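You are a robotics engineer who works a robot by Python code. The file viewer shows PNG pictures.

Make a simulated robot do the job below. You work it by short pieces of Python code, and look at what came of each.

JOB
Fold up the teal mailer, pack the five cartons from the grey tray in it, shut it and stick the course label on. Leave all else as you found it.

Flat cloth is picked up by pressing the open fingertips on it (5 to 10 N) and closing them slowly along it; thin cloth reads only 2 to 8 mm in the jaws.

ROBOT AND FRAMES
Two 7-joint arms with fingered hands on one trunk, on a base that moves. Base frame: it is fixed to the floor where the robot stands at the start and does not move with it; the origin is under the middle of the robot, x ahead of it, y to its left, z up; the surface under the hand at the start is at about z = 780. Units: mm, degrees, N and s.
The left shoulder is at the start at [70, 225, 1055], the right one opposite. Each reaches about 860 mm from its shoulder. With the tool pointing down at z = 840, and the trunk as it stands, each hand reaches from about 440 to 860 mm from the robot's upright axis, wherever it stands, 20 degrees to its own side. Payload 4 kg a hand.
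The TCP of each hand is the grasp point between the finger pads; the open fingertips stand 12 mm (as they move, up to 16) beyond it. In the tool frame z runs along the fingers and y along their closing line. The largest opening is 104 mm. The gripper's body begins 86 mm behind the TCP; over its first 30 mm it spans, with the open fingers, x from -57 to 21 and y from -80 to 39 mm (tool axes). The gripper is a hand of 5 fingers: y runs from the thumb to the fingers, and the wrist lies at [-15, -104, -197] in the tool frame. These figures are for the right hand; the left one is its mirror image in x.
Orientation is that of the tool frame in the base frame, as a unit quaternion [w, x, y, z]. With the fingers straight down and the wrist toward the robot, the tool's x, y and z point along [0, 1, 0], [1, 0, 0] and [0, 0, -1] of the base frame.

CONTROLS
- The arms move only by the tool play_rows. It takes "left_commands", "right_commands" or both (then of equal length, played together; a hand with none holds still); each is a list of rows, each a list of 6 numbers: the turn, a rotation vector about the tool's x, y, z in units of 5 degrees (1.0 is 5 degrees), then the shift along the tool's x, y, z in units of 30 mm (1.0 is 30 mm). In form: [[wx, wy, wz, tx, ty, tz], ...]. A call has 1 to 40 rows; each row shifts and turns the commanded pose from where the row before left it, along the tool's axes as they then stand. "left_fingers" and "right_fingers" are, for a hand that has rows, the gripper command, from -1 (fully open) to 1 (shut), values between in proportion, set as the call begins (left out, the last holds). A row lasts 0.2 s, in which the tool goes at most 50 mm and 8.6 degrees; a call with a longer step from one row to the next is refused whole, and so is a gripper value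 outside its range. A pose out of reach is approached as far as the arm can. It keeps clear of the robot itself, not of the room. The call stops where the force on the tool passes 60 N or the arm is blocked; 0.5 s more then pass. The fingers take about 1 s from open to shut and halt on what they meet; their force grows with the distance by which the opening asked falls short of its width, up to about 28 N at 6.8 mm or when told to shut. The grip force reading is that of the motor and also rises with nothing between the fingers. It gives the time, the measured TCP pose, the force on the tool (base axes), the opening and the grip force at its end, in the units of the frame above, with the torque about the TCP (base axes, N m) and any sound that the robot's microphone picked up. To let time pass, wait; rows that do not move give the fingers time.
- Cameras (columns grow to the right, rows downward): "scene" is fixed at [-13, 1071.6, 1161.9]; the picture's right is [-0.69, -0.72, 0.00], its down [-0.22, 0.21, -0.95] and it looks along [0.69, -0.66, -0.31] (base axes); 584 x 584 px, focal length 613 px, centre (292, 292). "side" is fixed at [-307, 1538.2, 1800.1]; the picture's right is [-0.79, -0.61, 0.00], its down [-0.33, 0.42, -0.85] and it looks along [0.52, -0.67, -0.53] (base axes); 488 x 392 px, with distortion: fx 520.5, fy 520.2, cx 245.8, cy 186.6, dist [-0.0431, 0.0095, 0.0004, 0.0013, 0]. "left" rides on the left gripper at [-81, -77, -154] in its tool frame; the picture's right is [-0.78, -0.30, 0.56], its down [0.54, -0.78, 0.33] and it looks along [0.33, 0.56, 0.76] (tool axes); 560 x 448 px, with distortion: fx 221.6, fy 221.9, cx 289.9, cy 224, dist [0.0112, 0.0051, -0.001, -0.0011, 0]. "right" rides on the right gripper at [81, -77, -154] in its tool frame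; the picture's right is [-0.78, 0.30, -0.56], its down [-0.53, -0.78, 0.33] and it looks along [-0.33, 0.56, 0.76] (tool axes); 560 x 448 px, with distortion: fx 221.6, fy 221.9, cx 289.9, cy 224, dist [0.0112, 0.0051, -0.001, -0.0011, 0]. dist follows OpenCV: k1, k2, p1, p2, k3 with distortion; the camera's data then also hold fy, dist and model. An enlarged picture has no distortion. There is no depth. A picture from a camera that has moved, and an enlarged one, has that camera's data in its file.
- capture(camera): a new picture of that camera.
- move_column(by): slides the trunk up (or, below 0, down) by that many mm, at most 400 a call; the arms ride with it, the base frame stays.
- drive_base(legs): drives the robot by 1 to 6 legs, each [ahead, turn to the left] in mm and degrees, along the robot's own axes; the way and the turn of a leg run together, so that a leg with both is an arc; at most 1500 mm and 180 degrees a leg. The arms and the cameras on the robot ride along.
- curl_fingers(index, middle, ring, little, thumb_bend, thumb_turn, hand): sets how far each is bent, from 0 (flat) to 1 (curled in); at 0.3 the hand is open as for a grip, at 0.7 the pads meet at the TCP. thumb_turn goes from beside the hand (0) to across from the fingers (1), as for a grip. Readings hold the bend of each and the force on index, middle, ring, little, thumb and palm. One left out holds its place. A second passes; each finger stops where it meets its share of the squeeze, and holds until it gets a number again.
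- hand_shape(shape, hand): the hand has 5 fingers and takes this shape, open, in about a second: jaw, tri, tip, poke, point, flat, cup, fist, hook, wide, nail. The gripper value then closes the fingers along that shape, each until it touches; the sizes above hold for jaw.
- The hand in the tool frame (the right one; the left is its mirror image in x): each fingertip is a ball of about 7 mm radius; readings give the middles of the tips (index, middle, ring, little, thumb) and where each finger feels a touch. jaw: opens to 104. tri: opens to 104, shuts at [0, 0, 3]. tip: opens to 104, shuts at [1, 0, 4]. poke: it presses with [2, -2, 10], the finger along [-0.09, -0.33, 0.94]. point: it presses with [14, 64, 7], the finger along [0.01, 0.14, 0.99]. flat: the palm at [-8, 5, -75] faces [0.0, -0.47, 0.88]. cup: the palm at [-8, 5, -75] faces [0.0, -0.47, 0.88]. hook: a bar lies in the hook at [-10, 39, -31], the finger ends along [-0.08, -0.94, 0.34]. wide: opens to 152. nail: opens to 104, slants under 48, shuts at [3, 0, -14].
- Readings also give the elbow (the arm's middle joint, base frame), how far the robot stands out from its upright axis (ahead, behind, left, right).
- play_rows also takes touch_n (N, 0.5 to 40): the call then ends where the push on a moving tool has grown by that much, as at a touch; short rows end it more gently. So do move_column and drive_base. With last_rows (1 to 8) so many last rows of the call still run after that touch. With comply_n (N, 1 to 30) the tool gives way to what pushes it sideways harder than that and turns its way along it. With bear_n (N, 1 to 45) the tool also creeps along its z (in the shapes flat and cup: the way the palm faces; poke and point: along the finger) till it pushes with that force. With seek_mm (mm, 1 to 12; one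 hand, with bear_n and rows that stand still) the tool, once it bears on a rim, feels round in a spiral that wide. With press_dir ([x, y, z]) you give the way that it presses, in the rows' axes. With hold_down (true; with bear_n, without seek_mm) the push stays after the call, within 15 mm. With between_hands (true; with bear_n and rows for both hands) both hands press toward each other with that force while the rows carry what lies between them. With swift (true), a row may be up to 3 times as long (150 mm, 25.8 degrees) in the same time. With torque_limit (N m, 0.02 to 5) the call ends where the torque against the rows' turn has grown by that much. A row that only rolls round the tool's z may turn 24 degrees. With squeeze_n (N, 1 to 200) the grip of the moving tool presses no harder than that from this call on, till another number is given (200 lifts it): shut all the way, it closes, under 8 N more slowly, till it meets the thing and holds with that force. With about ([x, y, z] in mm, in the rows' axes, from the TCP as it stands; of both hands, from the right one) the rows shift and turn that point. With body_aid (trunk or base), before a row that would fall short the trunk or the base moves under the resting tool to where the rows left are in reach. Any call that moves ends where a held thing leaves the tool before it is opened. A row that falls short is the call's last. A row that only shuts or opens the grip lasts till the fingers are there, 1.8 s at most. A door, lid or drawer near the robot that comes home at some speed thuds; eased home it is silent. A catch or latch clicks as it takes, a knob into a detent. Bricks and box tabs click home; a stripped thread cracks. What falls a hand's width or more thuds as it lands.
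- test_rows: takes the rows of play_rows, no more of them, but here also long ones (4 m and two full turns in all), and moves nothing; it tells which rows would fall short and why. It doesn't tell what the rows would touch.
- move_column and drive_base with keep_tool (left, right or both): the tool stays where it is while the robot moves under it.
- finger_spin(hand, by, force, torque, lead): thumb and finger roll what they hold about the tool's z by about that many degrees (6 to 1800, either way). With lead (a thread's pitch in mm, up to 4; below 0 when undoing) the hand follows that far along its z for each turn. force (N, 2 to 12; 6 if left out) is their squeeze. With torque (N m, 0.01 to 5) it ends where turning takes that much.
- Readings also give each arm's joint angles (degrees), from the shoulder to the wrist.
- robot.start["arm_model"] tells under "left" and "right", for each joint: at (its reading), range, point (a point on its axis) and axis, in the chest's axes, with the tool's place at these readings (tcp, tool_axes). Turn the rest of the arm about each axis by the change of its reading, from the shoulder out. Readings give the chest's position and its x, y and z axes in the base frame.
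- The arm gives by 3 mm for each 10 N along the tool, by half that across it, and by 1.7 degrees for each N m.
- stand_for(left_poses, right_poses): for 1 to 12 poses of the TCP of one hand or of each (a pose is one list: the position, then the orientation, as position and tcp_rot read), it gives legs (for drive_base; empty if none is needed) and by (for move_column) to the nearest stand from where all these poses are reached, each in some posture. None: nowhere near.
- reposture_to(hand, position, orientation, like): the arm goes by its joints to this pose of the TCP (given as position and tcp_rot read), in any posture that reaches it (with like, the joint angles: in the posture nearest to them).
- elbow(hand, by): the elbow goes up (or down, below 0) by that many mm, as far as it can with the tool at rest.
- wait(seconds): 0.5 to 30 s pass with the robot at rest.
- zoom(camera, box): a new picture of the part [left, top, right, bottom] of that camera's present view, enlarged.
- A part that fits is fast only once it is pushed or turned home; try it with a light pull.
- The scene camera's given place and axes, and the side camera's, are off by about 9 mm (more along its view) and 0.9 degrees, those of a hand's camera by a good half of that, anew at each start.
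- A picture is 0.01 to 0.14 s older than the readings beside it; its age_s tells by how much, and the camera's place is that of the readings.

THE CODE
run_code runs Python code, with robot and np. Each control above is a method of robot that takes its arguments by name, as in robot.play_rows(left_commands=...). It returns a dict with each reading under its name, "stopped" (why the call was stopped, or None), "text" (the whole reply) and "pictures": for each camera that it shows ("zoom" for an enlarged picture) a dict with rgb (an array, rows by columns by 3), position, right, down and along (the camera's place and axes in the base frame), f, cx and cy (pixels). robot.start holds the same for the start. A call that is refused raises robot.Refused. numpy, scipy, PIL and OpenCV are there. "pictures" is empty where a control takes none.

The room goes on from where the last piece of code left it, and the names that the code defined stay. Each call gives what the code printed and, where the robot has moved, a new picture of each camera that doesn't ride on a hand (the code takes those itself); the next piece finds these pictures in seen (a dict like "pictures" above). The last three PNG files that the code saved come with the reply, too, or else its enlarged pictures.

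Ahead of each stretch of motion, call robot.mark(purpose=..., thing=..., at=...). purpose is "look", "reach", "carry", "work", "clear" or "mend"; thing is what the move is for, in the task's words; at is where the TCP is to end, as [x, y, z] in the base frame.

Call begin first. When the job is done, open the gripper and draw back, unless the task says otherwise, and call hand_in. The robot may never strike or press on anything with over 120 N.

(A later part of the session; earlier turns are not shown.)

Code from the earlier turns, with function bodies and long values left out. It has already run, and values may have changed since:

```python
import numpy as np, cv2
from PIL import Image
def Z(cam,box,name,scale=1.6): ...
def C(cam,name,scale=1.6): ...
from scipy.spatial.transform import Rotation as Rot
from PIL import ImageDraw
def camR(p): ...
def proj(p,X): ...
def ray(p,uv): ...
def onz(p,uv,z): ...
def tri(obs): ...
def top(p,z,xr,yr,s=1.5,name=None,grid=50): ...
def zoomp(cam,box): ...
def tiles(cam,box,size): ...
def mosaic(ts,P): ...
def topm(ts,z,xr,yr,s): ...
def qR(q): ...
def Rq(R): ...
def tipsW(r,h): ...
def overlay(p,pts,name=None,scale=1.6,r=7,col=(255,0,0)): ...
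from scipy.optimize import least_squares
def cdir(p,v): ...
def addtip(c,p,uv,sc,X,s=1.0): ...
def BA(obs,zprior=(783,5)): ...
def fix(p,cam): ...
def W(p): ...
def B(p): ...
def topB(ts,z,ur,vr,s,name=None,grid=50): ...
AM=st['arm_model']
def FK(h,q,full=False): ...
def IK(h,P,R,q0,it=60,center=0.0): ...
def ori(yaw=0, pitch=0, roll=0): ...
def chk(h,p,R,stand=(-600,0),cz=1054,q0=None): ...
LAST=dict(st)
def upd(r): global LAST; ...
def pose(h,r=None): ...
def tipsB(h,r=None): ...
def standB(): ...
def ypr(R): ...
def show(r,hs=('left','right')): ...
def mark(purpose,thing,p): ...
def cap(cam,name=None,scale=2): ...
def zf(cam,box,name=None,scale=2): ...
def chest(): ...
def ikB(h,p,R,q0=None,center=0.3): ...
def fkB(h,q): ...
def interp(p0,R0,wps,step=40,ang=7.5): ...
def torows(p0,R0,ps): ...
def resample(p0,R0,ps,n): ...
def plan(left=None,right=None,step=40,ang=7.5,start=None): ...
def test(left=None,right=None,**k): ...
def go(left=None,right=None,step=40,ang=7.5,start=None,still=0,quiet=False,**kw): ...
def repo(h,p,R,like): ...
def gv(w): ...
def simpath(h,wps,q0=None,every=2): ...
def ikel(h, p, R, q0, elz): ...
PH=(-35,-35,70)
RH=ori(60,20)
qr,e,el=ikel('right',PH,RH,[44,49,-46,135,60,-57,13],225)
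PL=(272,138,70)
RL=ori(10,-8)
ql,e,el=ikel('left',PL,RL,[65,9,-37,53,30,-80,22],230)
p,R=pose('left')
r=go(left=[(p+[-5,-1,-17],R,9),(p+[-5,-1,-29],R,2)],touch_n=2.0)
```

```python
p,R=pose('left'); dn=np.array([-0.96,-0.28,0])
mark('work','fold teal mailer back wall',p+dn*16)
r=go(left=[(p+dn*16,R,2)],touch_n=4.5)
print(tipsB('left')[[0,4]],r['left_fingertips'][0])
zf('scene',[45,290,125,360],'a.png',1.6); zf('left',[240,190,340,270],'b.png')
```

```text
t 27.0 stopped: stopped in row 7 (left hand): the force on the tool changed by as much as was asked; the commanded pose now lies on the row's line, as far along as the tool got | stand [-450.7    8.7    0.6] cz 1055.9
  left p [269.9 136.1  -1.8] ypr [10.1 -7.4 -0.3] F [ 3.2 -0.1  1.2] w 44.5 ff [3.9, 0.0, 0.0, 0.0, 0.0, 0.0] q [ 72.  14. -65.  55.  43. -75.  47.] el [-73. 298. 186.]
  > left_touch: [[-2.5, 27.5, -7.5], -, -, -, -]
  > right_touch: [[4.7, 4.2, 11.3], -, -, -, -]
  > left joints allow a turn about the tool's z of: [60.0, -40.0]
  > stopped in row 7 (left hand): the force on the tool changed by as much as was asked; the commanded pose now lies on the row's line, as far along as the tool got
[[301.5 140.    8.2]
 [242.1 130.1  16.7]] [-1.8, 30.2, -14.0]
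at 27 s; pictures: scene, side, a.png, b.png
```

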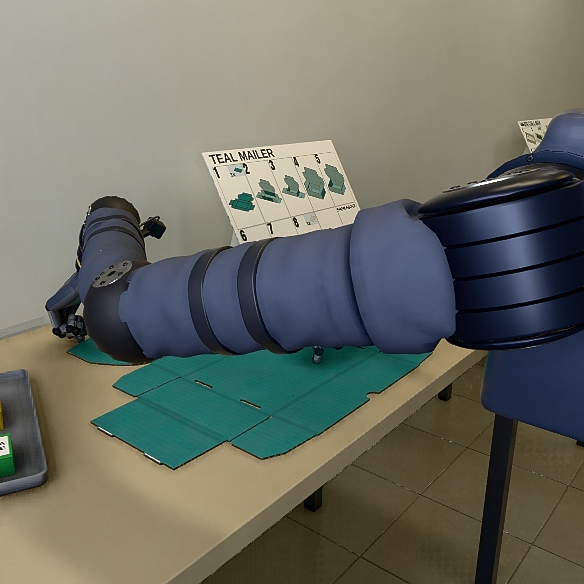

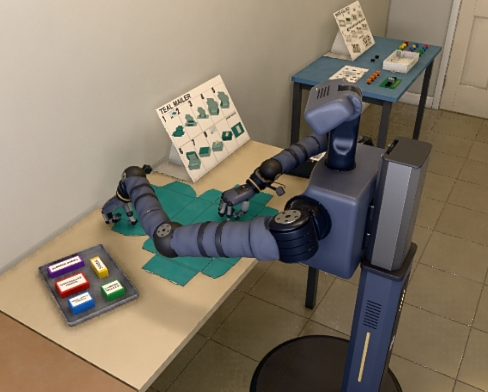

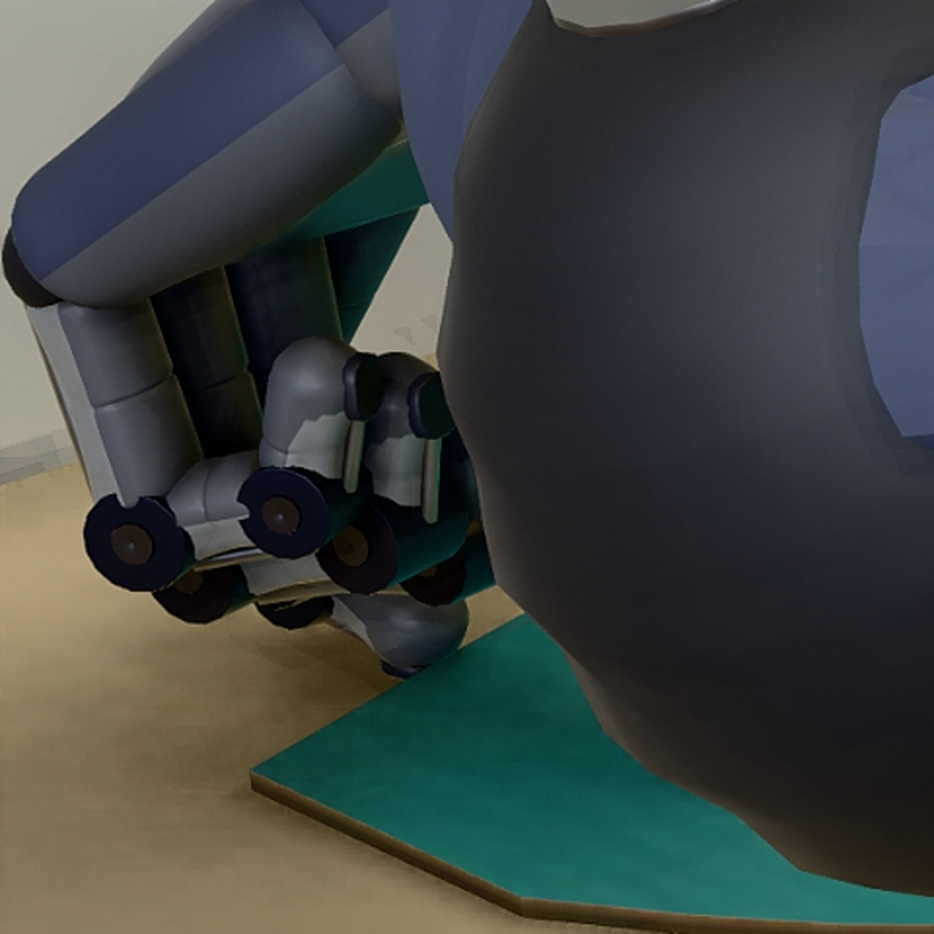

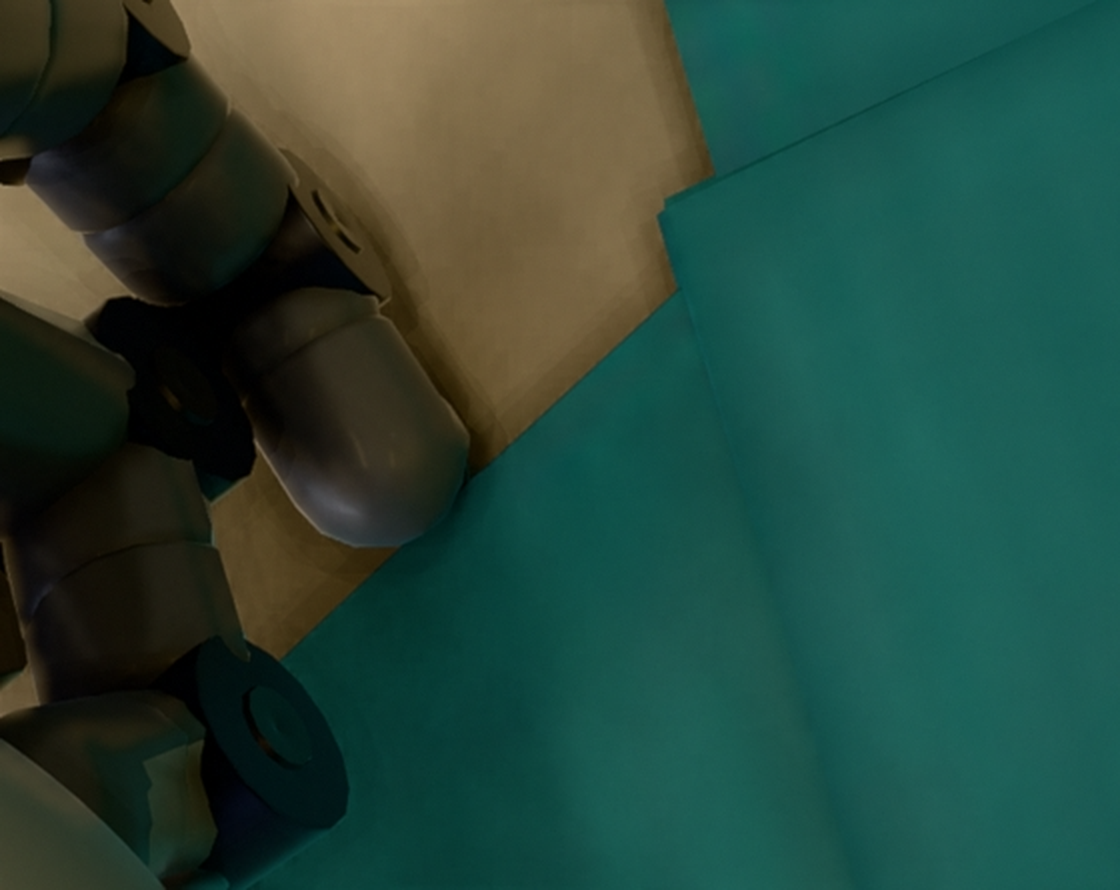

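```python
p,R=pose('left')
r=go(left=[(p+dn*1.2+[0,0,3],R,1.5),(p+dn*2.5+[0,0,16],R,4)],still=2)
print(tipsB('left')[[0,4]],r['left_fingertips'][0])
zf('scene',[45,280,145,370],'a.png',1.6); zf('left',[240,190,340,270],'b.png'); cap('right','c.png')
```

```text
t 29.2 stopped: None | stand [-450.7    8.7    0.6] cz 1055.9
  left p [269.6 136.9  12.7] ypr [10.1 -8.2 -0.1] F [5.1 2.8 0.1] w 43.5 ff [6.2, 0.0, 0.0, 0.0, 0.0, 0.0] q [ 73.  14. -65.  55.  44. -77.  46.] el [-73. 299. 189.]
  > left_mean force: [5.3, 3.52, -0.43]
  > left_touch: [[-5.1, 26.9, -5.9], -, -, -, -]
  > right_mean force: [-1.42, -1.13, 12.07]
  > right_touch: [[5.1, 3.4, 11.3], -, -, -, -]
  > left joints allow a turn about the tool's z of: [60.0, -40.0]
[[299.9 141.8  23. ]
 [242.1 130.9  31.6]] [-0.5, 28.9, -14.6]
at 29 s; pictures: scene, side, a.png, b.png, c.png
```

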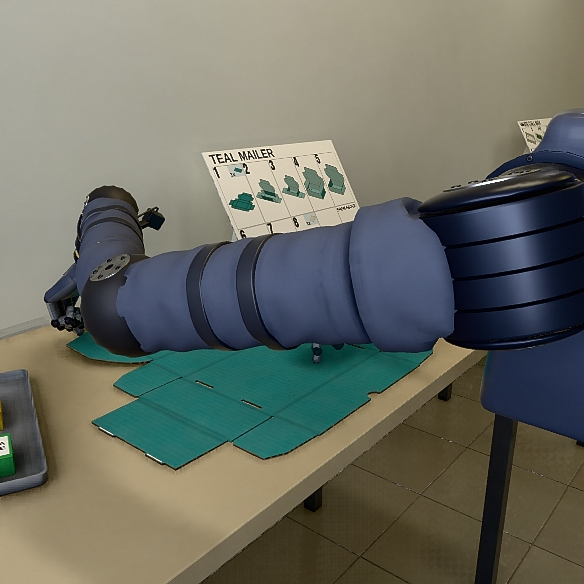

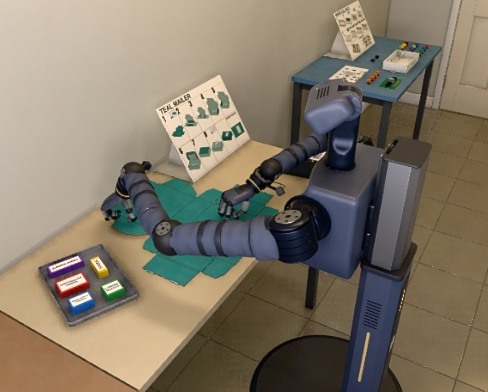

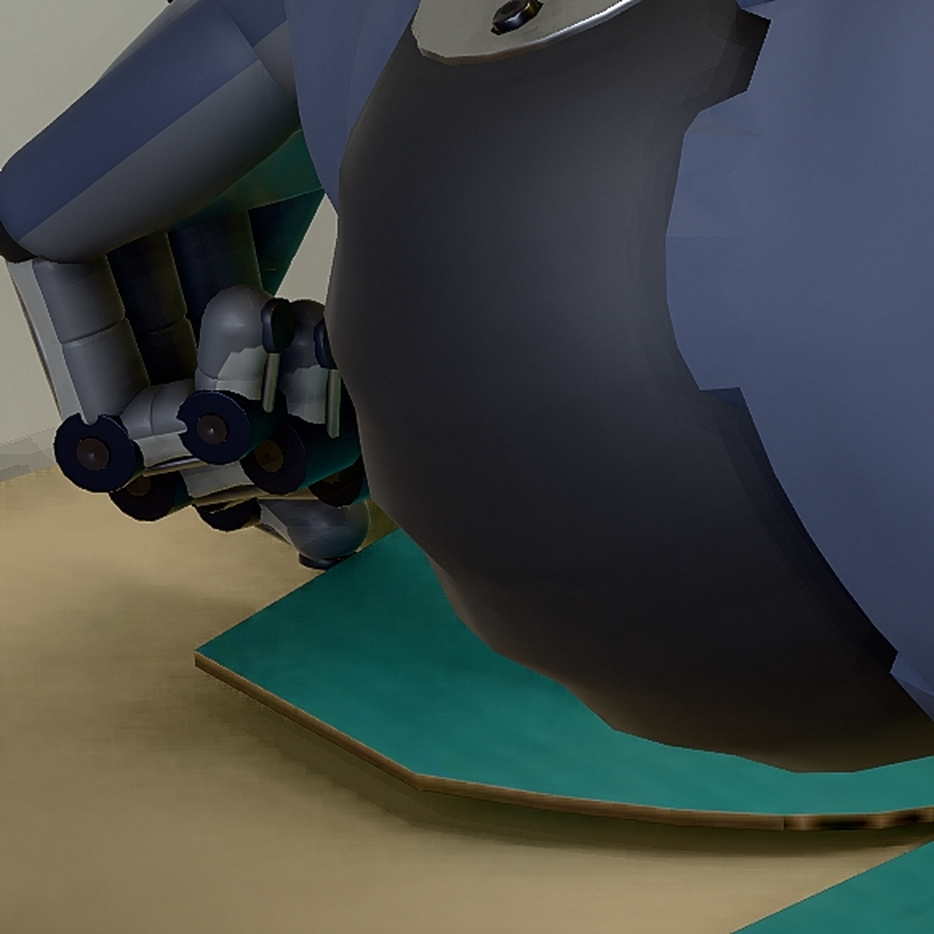

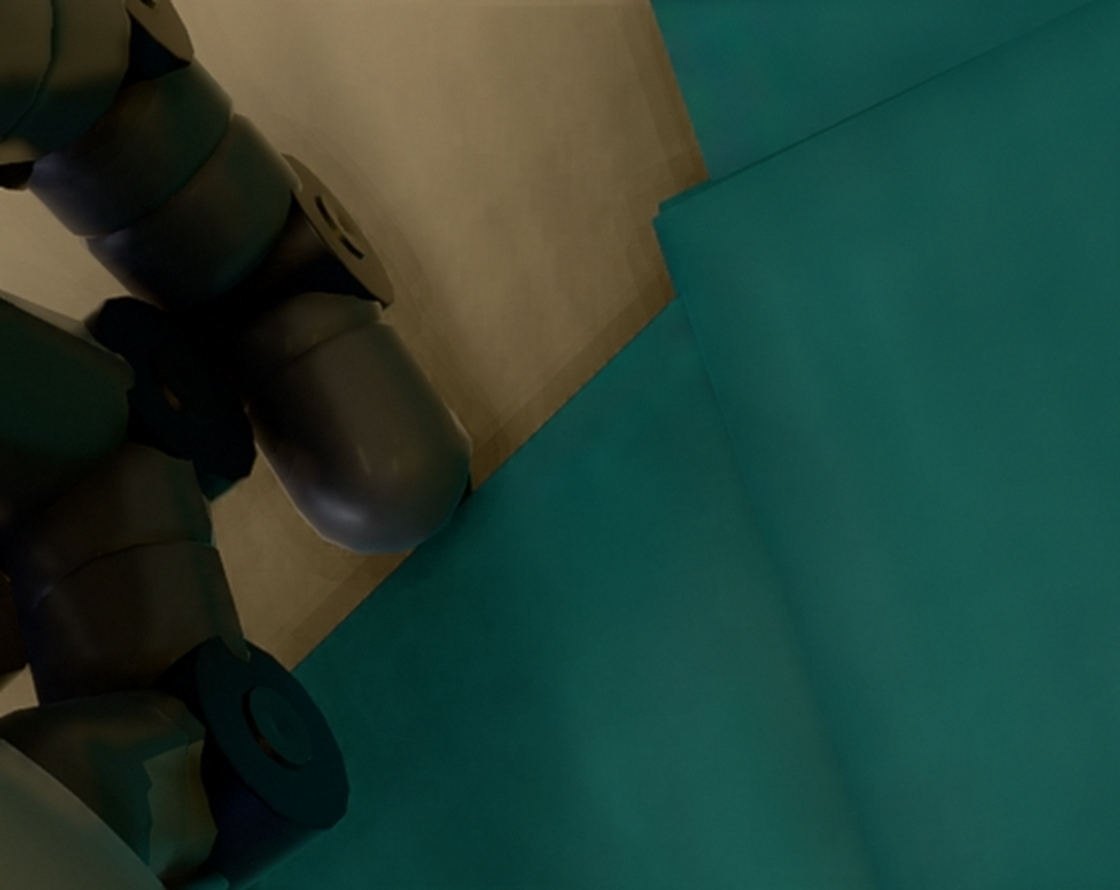

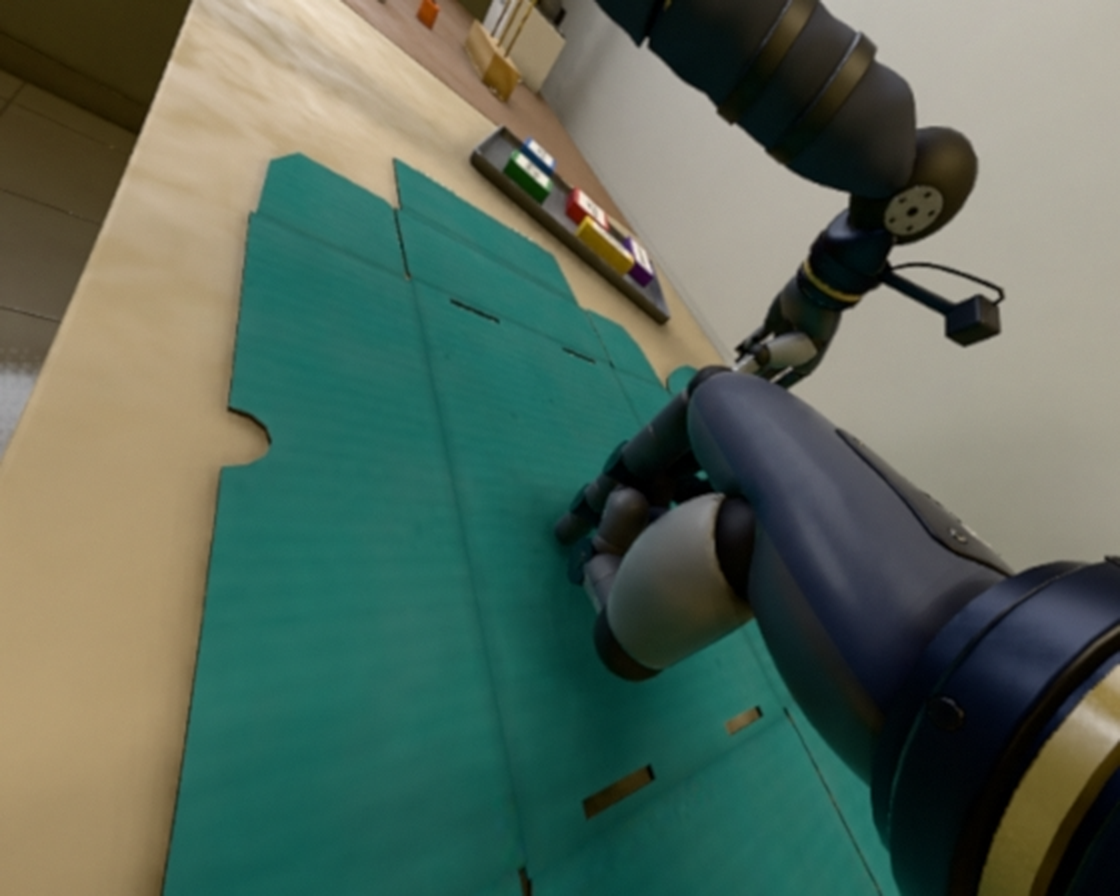

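```python
def arcpts(c,h0,th0,th1,r0,r1,n):
    return [np.array([h0[0]+r*np.cos(t),c[1],h0[1]+r*np.sin(t)]) for t,r in zip(np.radians(np.linspace(th0,th1,n+1)[1:]),np.linspace(r0,r1,n+1)[1:])]
def cpt(h,i=0):
    p,R=pose(h); t=LAST.get(h+'_touch'); return t
p,R=pose('left'); c=p+R@np.array([-3.5,26,-6.5]); HB=(81,1.4)
r0=np.hypot(c[0]-HB[0],c[2]-HB[1]); t0=np.degrees(np.arctan2(c[2]-HB[1],c[0]-HB[0])); print(c,r0,t0)
wp=[(x-c+p,R) for x in arcpts(c,HB,t0,28,r0,r0-0.3,10)]
mark('work','fold teal mailer back wall',wp[-1][0])
r=go(left=wp,still=2); print(r.get('left_touch'))
zf('scene',[30,200,290,420],'a.png',1.6); cap('left','b.png'); cap('right','c.png')
```

```text
[296.5 138.1  15.4] 215.93675872549528 3.723067827622675
t 32.2 stopped: None | stand [-450.8    8.7    0.6] cz 1055.9
  left p [241.4 135.4 100. ] ypr [ 9.8 -8.1 -0.2] F [-0.5 -0.4 -0.4] w 42.9 ff [0.1, 0.0, 0.0, 0.0, 0.1, 0.1] q [ 78.  18. -61.  66.  46. -89.  48.] el [-68. 319. 222.]
  > left_mean force: [-0.22, -0.27, 0.02]
  > right_mean force: [2.15, 4.34, 12.53]
  > right_touch: [[5.7, -2.4, 9.2], -, -, -, -]
  > left joints allow a turn about the tool's z of: [80.0, -60.0]
None
at 32 s; pictures: scene, side, a.png, b.png, c.png
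```

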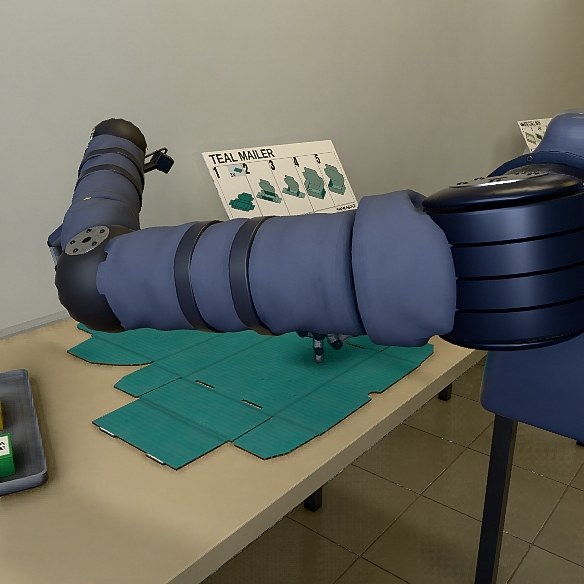

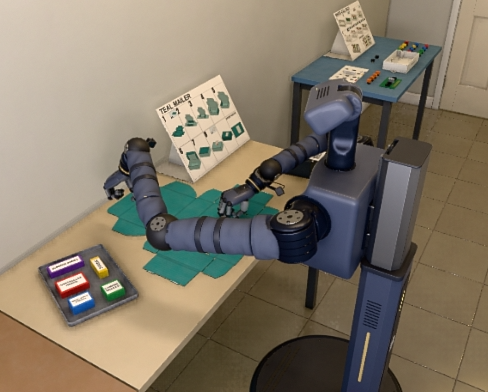

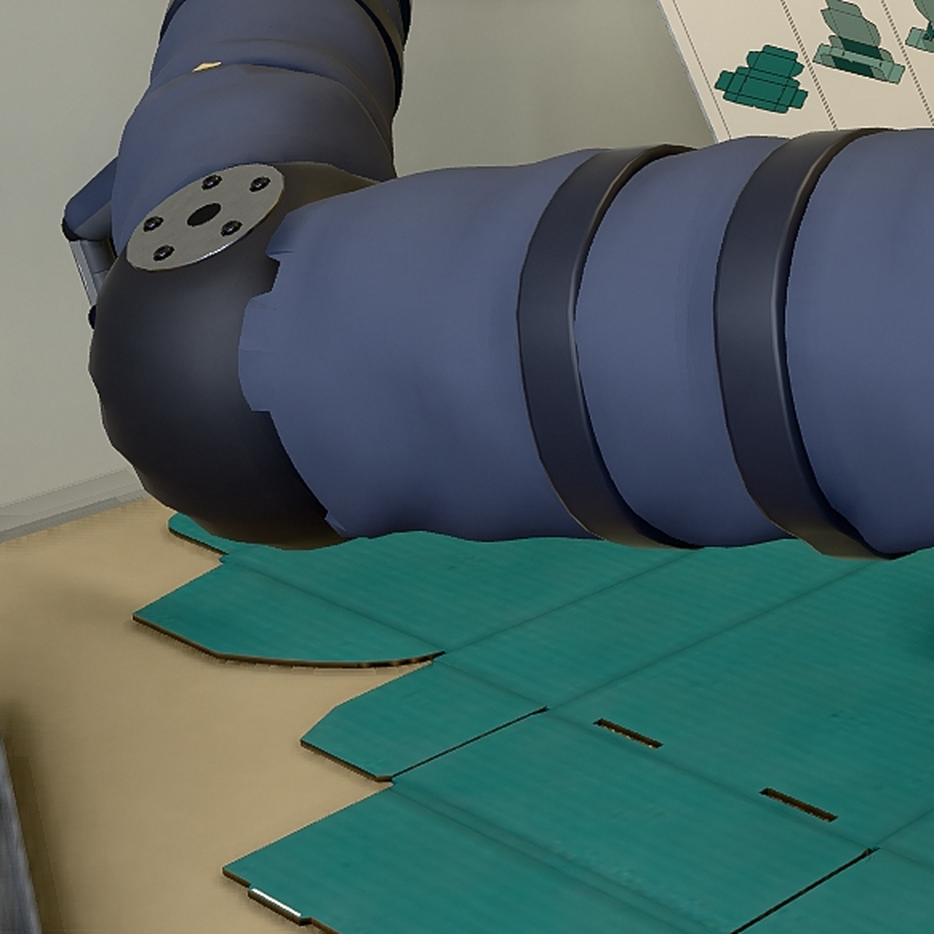

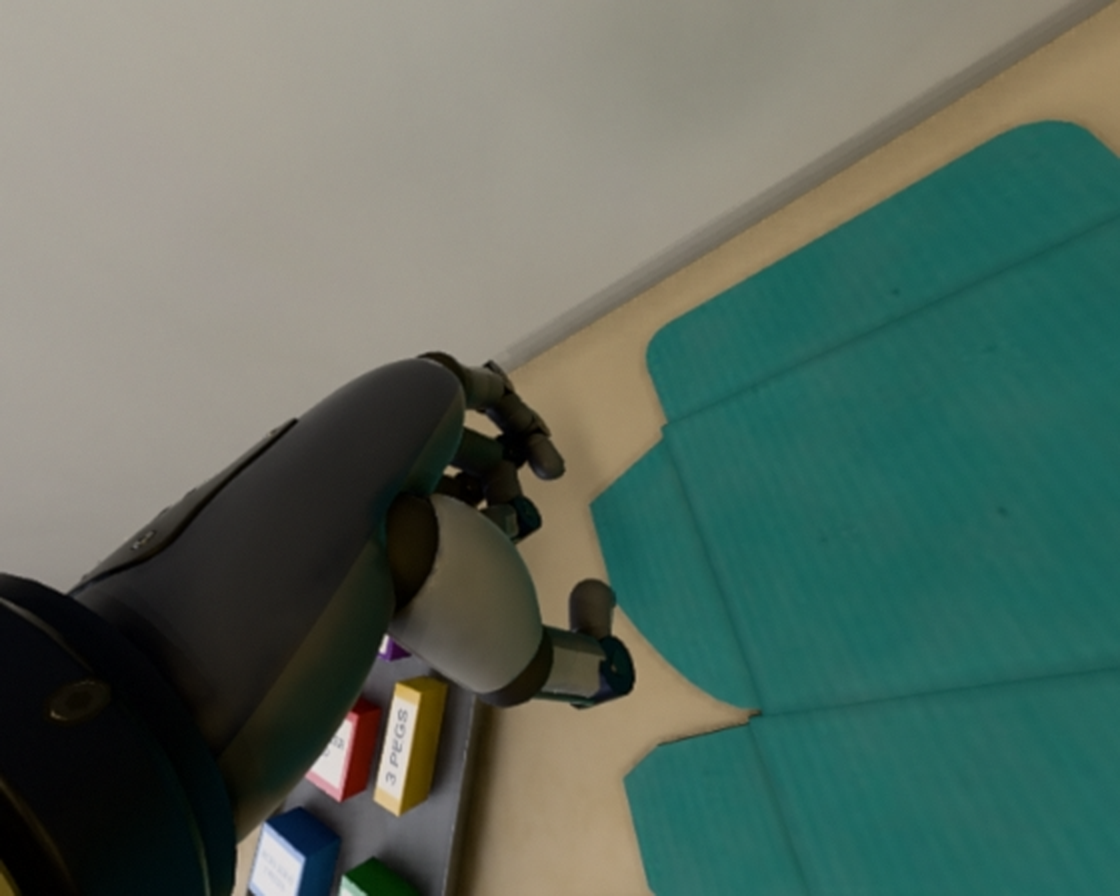

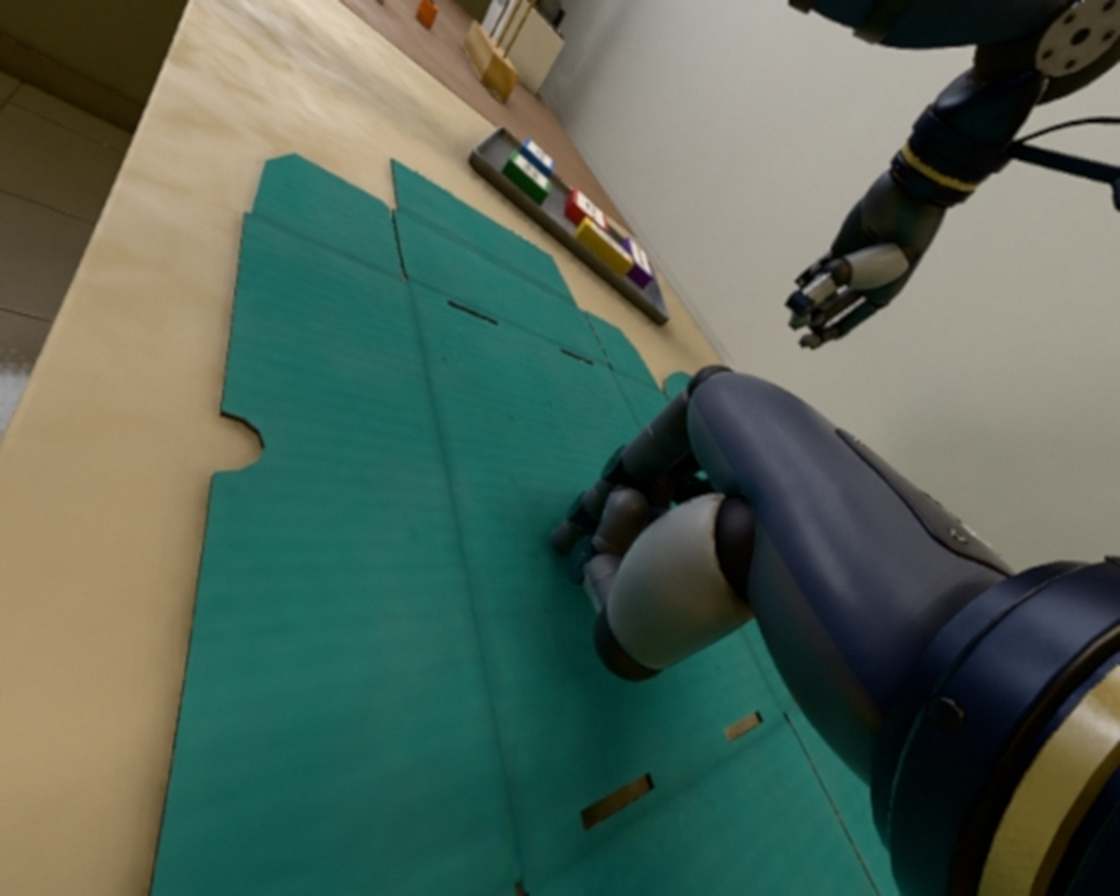

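```python
T_=2.8
def rotax(p,a,deg):
    M=np.eye(4); R=Rot.from_rotvec(np.array(a,float)*np.radians(deg)).as_matrix(); p=np.array(p,float); M[:3,:3]=R; M[:3,3]=p-R@p; return M
HZ=1.4
def panels(S):
    g=lambda k:S.get(k,0.)
    M0=np.eye(4); M0[:3,:3]=Rot.from_euler('z',g('yaw'),degrees=True).as_matrix(); M0[:3,3]=[g('u'),g('v'),g('z')]
    out={}
    out['base']=(M0,[(-81.5,-125.5),(-81.5,125.5),(81.5,125.5),(81.5,-125.5)])
    Mf=M0@rotax((-81.5,0,HZ),(0,1,0),g('front')); Mb=M0@rotax((81.3,0,HZ),(0,-1,0),g('back'))
    out['front']=(Mf,[(-81.5,-123),(-152.5,-123),(-152.5,-11),(-145,-8),(-142,0),(-145,8),(-152.5,11),(-152.5,123),(-81.5,123)])
    out['back']=(Mb,[(81.3,-123),(152.2,-123),(152.2,123),(81.3,123)])
    Ml=Mb@rotax((152.2,0,HZ),(0,-1,0),g('lid')); out['lid']=(Ml,[(152.2,-114.5),(311.5,-114.5),(311.5,114.5),(152.2,114.5)])
    out['tuck']=(Ml@rotax((311.5,0,HZ),(0,-1,0),g('tuck')),[(311.5,-109.5),(355,-109.5),(366,-106.5),(373.5,-99),(376.5,-88),(376.5,88),(373.5,99),(366,106.5),(355,109.5),(311.5,109.5)])
    for s,n in ((1,'L'),(-1,'R')):
        m=lambda L:[(a,s*b) for a,b in L]
        out['fe'+n]=(Mf@rotax((0,s*123,HZ),(s,0,0),g('fe'+n)),m([(-85,123),(-85,196.5),(-88.5,200),(-134.5,200),(-146.5,174),(-150.5,123)]))
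        out['be'+n]=(Mb@rotax((0,s*123,HZ),(s,0,0),g('be'+n)),m([(84.7,123),(84.7,196.5),(88.2,200),(134.2,200),(146.2,174),(150.2,123)]))
        out['dust'+n]=(Ml@rotax((0,s*114.5,HZ),(s,0,0),g('dust'+n)),m([(155,114.5),(157,126),(163,137),(173,148),(186,157),(203,167),(222,176.5),(283,176.5),(305,114.5)]))
        Mo=M0@rotax((0,s*125.5,HZ),(s,0,0),g('out'+n)); out['out'+n]=(Mo,m([(-82.7,125.5),(-82.7,197),(82.7,197),(82.7,125.5)]))
        Ms=Mo@rotax((0,s*197,HZ),(s,0,0),g('st'+n)); out['st'+n]=(Ms,m([(-78.7,197),(-78.7,203),(78.7,203),(78.7,197)]))
        out['in'+n]=(Ms@rotax((0,s*203,HZ),(s,0,0),g('in'+n)),m([(-78.7,203),(-75.5,273),(-59,273),(-57,276.5),(-30,276.5),(-28,273),(28,273),(30,276.5),(57,276.5),(59,273),(75.5,273),(78.7,203)]))
    return out
def pp(S,name,u,v,z=T_):
    return (panels(S)[name][0]@[u,v,z,1])[:3]
def draw(p,S,name=None,scale=2,only=None,faces=(T_,),extra=()):
    im=Image.fromarray(p['rgb']); im=im.resize((int(im.width*scale),int(im.height*scale)),Image.LANCZOS); d=ImageDraw.Draw(im)
    for k,(M,poly) in panels(S).items():
        if only and k not in only: continue
        for z in faces:
            P=np.array([(M@[a,b,z,1])[:3] for a,b in poly+poly[:1]])
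            for a,b in zip(P[:-1],P[1:]):
                X=W(np.linspace(a,b,12)); dep=(X-p['position'])@p['along']; nr=np.linalg.norm(X-p['position'],axis=1); X=X[dep>0.45*nr]
                if len(X)>1: d.line([tuple(x) for x in proj(p,X)*scale],fill=(255,60,60) if z else (255,255,0),width=1)
    for X in extra:
        u=proj(p,W(X))*scale; d.ellipse([u[0]-4,u[1]-4,u[0]+4,u[1]+4],outline=(255,0,255))
    if name: im.save(name)
    return im
def fitS(S,free,ob):
    # ob: (picture, scale, pixel, panel, u, v[, z])
    def f(x):
        s={**S,**dict(zip(free,x))}; o=[]
        for b in ob:
            p,sc,uv=b[:3]; X=W(pp(s,*b[3:])); o+=list(np.cross(X-p['position'],ray(p,np.array(uv)/sc)))
        return np.array(o)
    r=least_squares(f,[S.get(k,0.) for k in free]); s={**S,**dict(zip(free,[round(float(x),2) for x in r.x]))}
    print({k:s[k] for k in free},'res',np.linalg.norm(r.fun.reshape(-1,3),axis=1)); return s
S={}
print(LAST['right_fingertips'][0],tipsB('right')[0],LAST['right_bend'],pose('right')[0])
pl=zf('left',[280,40,560,448]); pr=zf('right',[60,40,380,448]); ps=zf('scene',[55,300,285,480])
draw(pl,S,'a.png');draw(pr,S,'b.png');draw(ps,S,'c.png');
```

```text
[2.7, -4.8, 1.1] [-37.2 -34.5  11. ] [0.73, 0.93, 0.95, 0.96, 1.0, 1.0] [-32.9 -32.3  13.7]
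at 32 s; pictures: a.png, b.png, c.png
```

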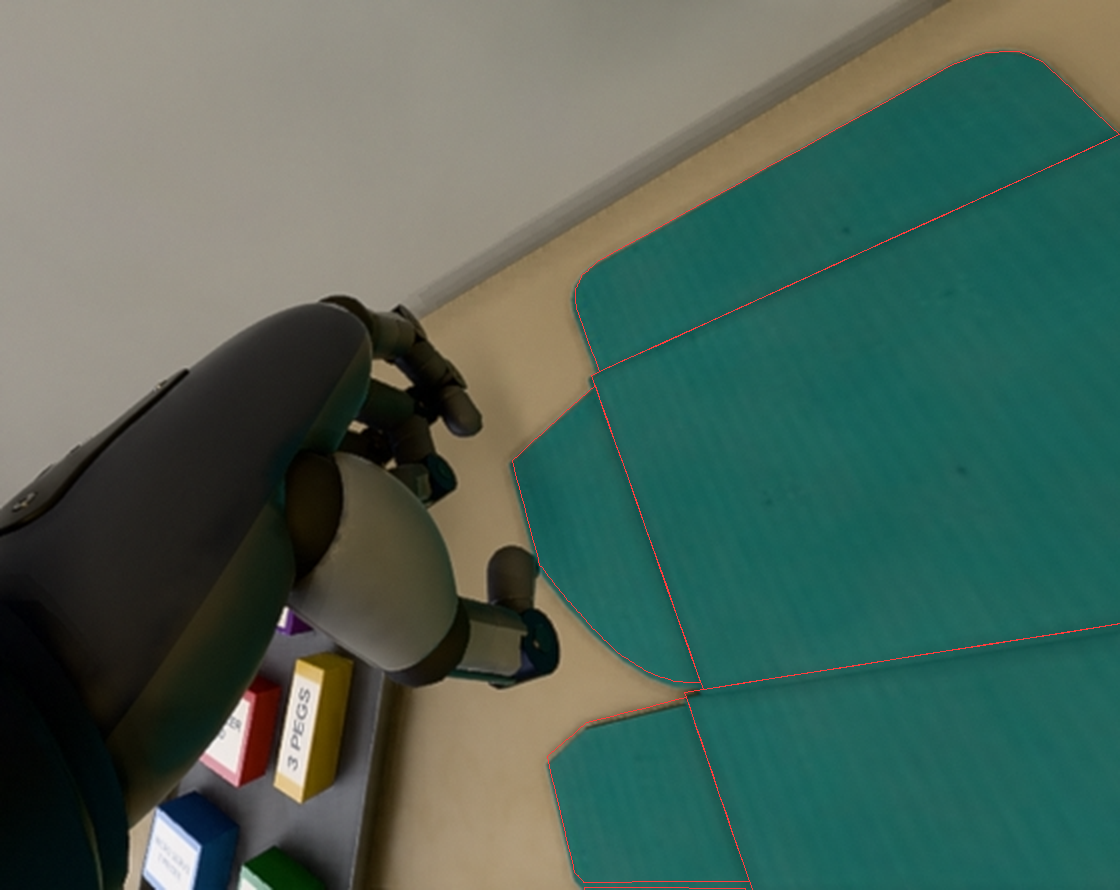

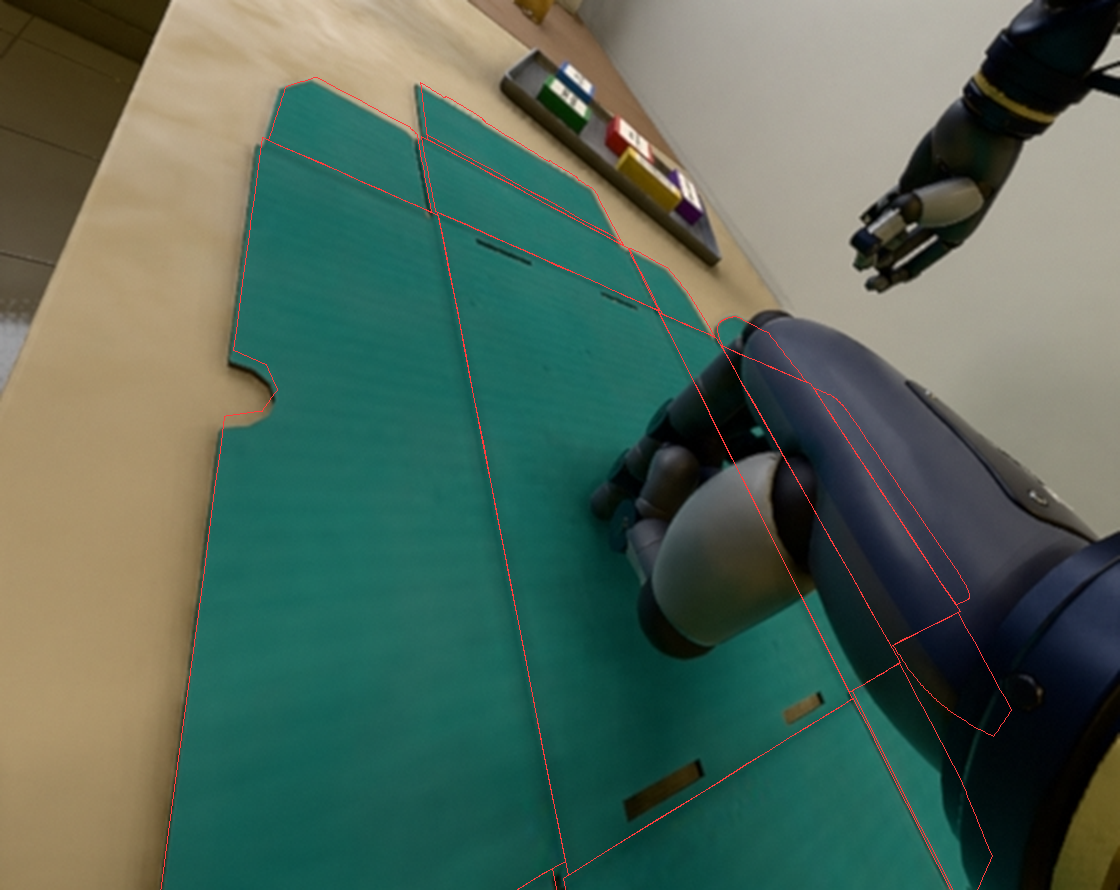

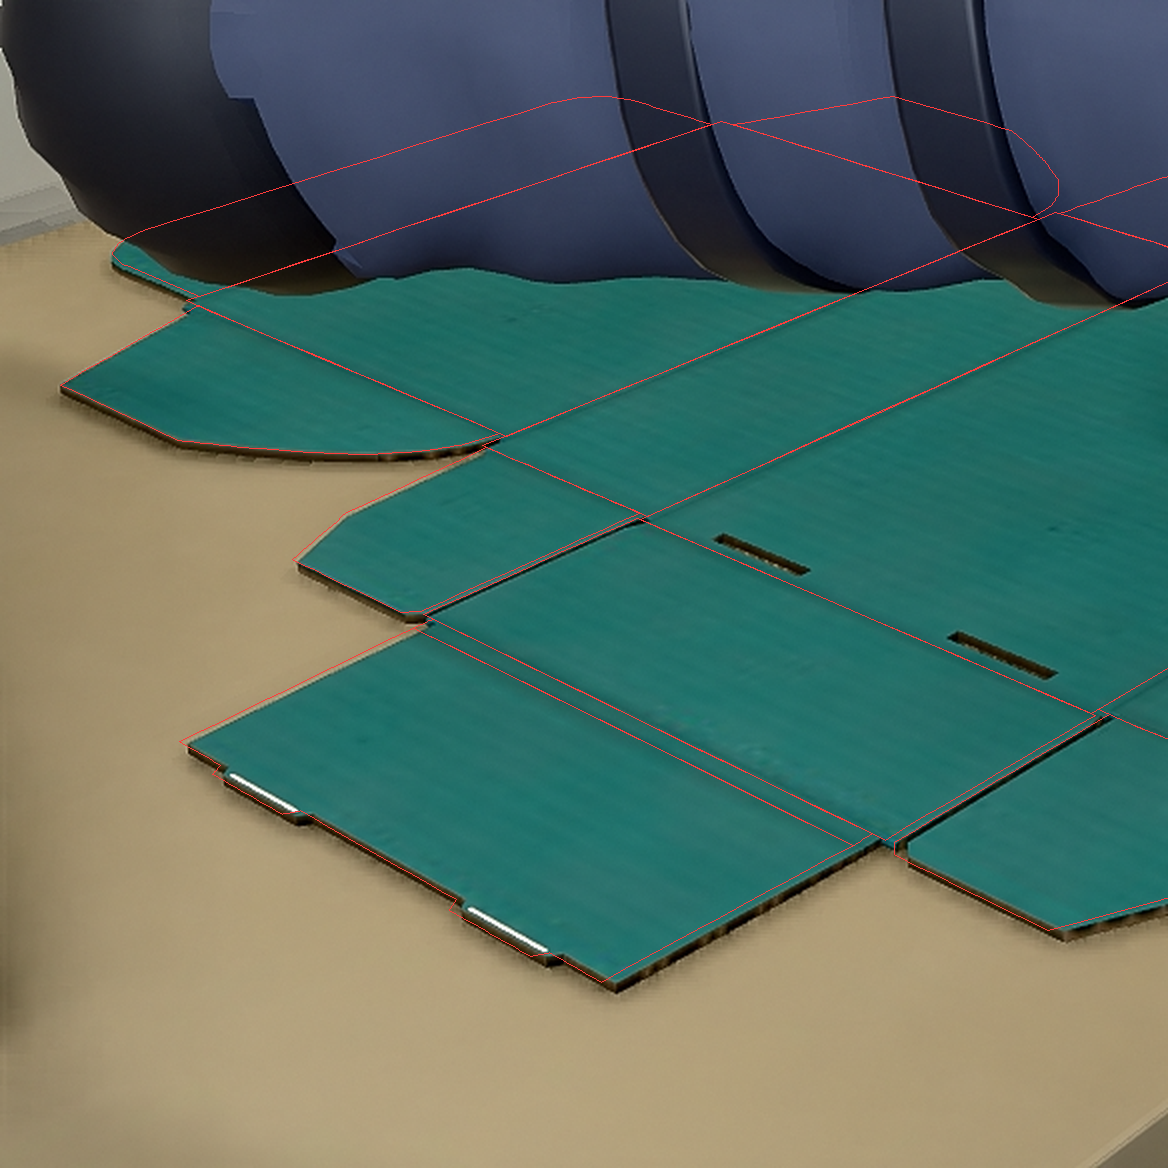

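```python
S=fitS({},['u','v','yaw'],[(ps,2,(188,746),'inL',75.5,273),(ps,2,(617,984),'inL',-75.5,273),(ps,2,(62,387),'dustL',283,176.5),(pl,2,(513,464),'dustL',283,176.5),(pr,2,(229,364),'front',-152.5,11),(pr,2,(220,431),'front',-152.5,-11)])
RL=ori(14,-9); TIPN=np.array([-0.9,28.8,-13.8]); edge=pp(S,'dustL',295.7,141); print(edge)
nrm=np.array([0.94,0.34,0]); tipstart=np.r_[edge[:2],0]+nrm*12+[0,0,13]; PL=tipstart-RL@TIPN; print(PL)
RH=ori(60,8)
mark('mend','teal mailer lid edge',PL)
p,R=pose('right')
r=go(left=[(PL+[0,0,22],RL),(PL,RL,12)],right=[(p+[0,5,25],R),((-35,0,42),RH)],step=25)
r=upd(robot.hand_shape(shape='jaw',hand='right'))
mark('mend','hold teal mailer base down',(-35,5,13))
r=go(right=[((-35,3,36),RH,2),((-35,5,17),RH,6)],right_fingers=1); print(r['right_fingertips'])
r=upd(robot.play_rows(right_commands=[[0]*6]*5,bear_n=20,hold_down=True)); show(r); print(tipsB('right'),r['right_fingertips'])
cap('right','a.png'); pl=zf('left',[240,150,380,290]); draw(pl,S,'b.png');
```

```text
{'u': -0.25, 'v': -2.17, 'yaw': 0.54} res [1.1 1.  0.2 0.5 1.1 0.9]
[294.1 141.6   2.8]
[275.5 139.2   3.9]
t 33.9 stopped: None | stand [-450.8    8.7    0.6] cz 1056.5
  left p [276.2 139.3   1.4] ypr [13.8 -8.8 -0.2] F [0.6 0.7 0.2] w 42.9 ff [0.0, 0.0, 0.0, 0.0, 0.1, 0.0] q [ 73.  12. -64.  50.  42. -76.  48.] el [-67. 286. 194.]
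  right p [-35.1  -3.1  33. ] ypr [59.5  7.3  0.2] F [-1.2 -0.4  0.6] w 0.0 ff [0.0, 0.0, 0.1, 0.1, 0.1, 0.1] q [ 73.  44. -85. 129.  55. -53.  32.] el [-139. -428.  206.]
  > left joints allow a turn about the tool's z of: [60.0, -30.0]
  > right joints allow a turn about the tool's z of: [120.0, -210.0]
t 37.2 stopped: None | stand [-450.8    8.7    0.6] cz 1057.9
  right p [-36.2   5.7  20.8] ypr [60.1  7.7 -0.1] F [-2.4 -2.1  5.6] w 42.4 ff [0.0, 0.1, 0.0, 0.1, 5.3, 0.1] q [ 71.  42. -86. 128.  52. -52.  32.] el [-133. -422.  196.]
  > right_touch: [-, -, -, -, [4.4, -34.5, 12.6]]
  > right joints allow a turn about the tool's z of: [130.0, -210.0]
[[5.6, 26.3, 4.3], [-10.1, 27.8, 3.7], [-26.9, 28.9, -0.2], [-42.9, 23.1, -12.0], [-1.0, -30.5, 3.7]]
t 39.1 stopped: None | stand [-450.8    8.7    0.6] cz 1056.1
  left p [275.9 137.8   2.6] ypr [14.  -8.5 -0.1] F [-0.4  0.8  0.8] w 42.9 ff [0.0, 0.1, 0.0, 0.1, 0.0, 0.0] q [ 73.  12. -64.  50.  42. -76.  48.] el [-69. 287. 192.]
  right p [-37.1   7.   16.8] ypr [60.4  7.8 -0.1] F [-2.8 -4.2 15.2] w 0.0 ff [0.0, 0.0, 0.0, 0.0, 18.2, 0.1] q [ 71.  42. -86. 127.  52. -52.  32.] el [-133. -420.  192.]
  > left_mean force: [0.28, -0.07, -0.11]
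  > right_mean force: [-2.24, -5.2, 15.94]
  > right_touch: [-, -, -, -, [2.4, -9.2, 11.4]]
  > right joints allow a turn about the tool's z of: [130.0, -210.0]
[[-41.2  12.7  12.8]
 [-26.    4.1  12.9]
 [-11.9  -2.9  17.9]
 [  2.3 -10.1  29.6]
 [-38.7   0.9  12.9]] [[6.4, 2.4, 4.4], [-11.1, 2.4, 4.3], [-26.8, 4.0, -0.5], [-42.7, 6.3, -12.0], [-1.6, -6.6, 3.0]]
at 39 s; pictures: scene, side, a.png, b.png
```

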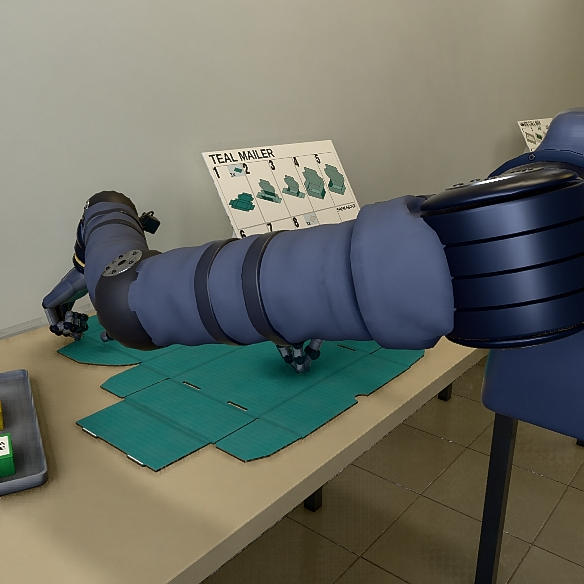

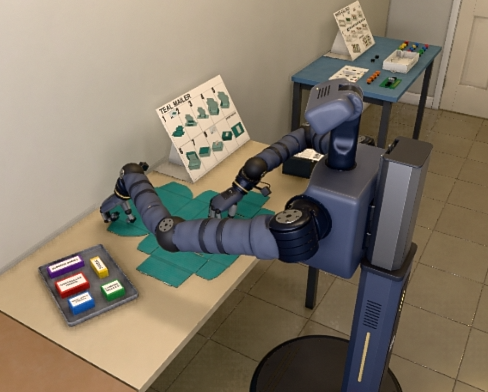

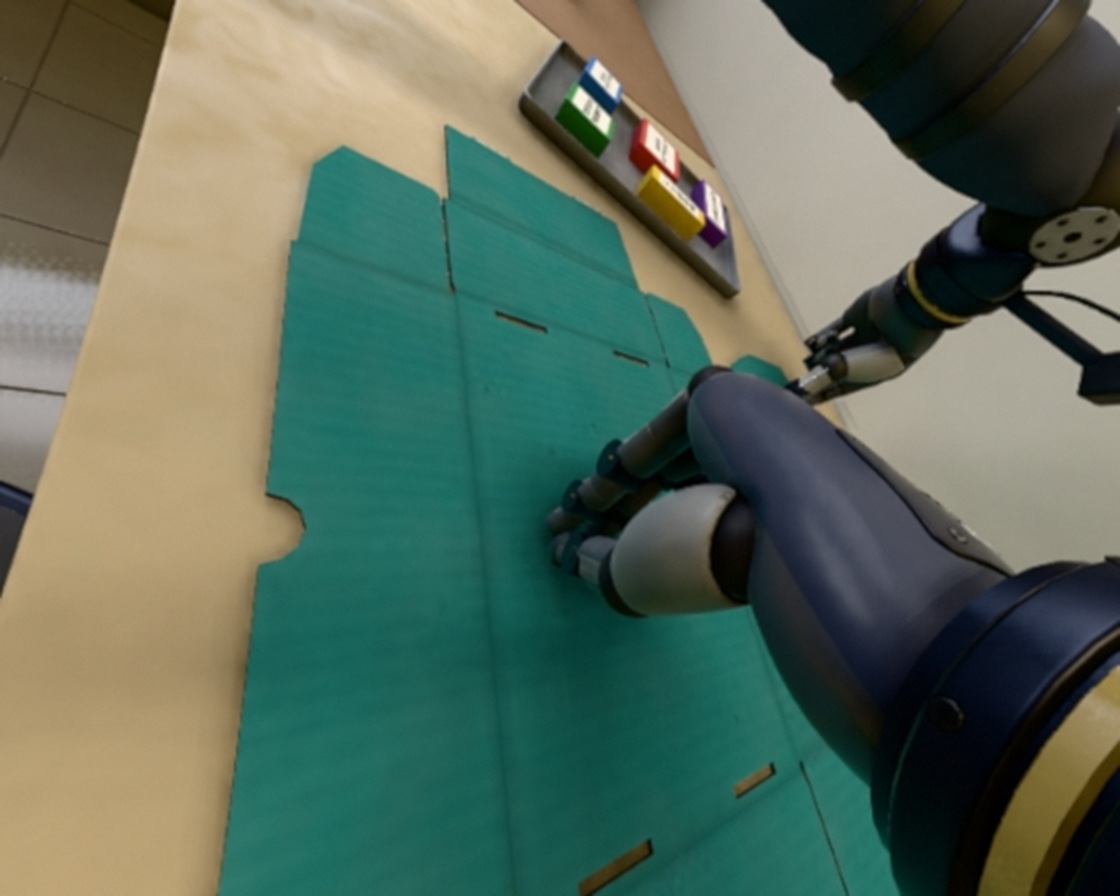

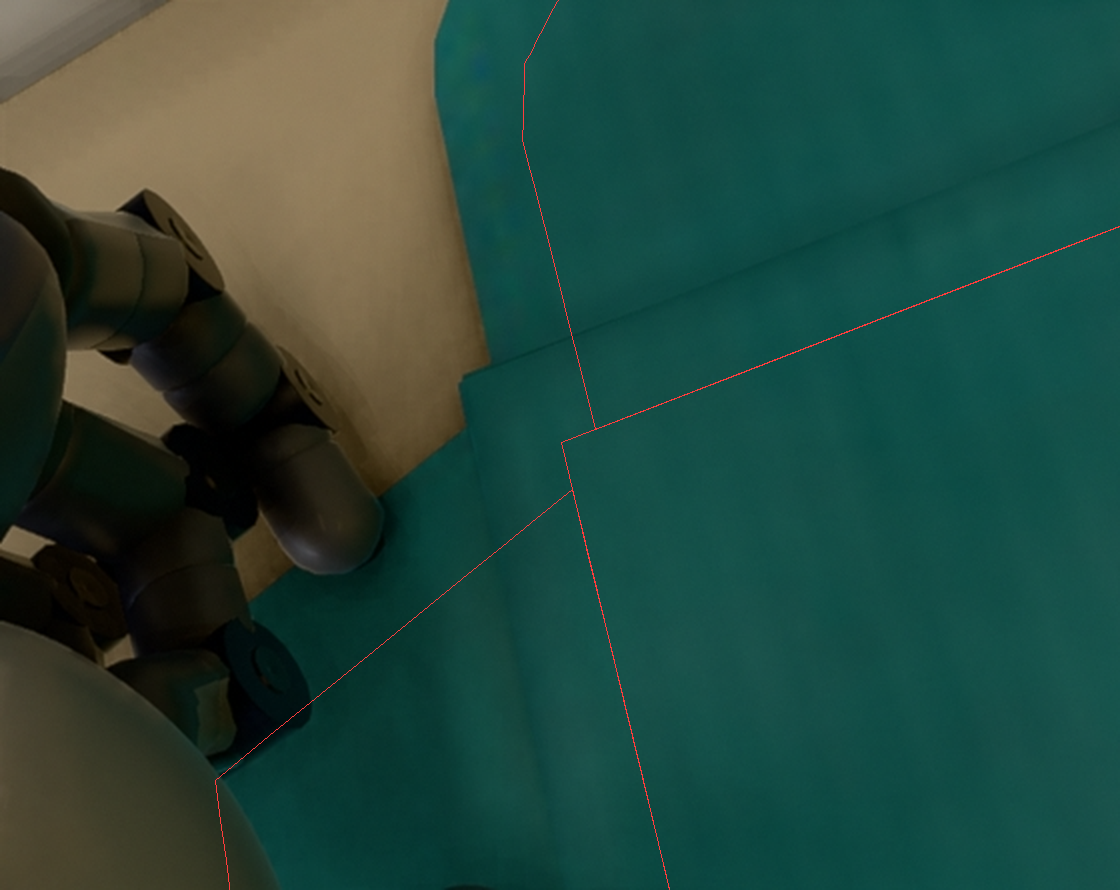

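```python
ps=zf('scene',[45,300,285,480],'a.png'); pr=cap('right')
S0_={**S,'u':13,'v':22}
draw(ps,S0_,'b.png'); pl2=zf('left',[230,120,430,380],'c.png')
```

```text
at 39 s; pictures: a.png, b.png, c.png
```

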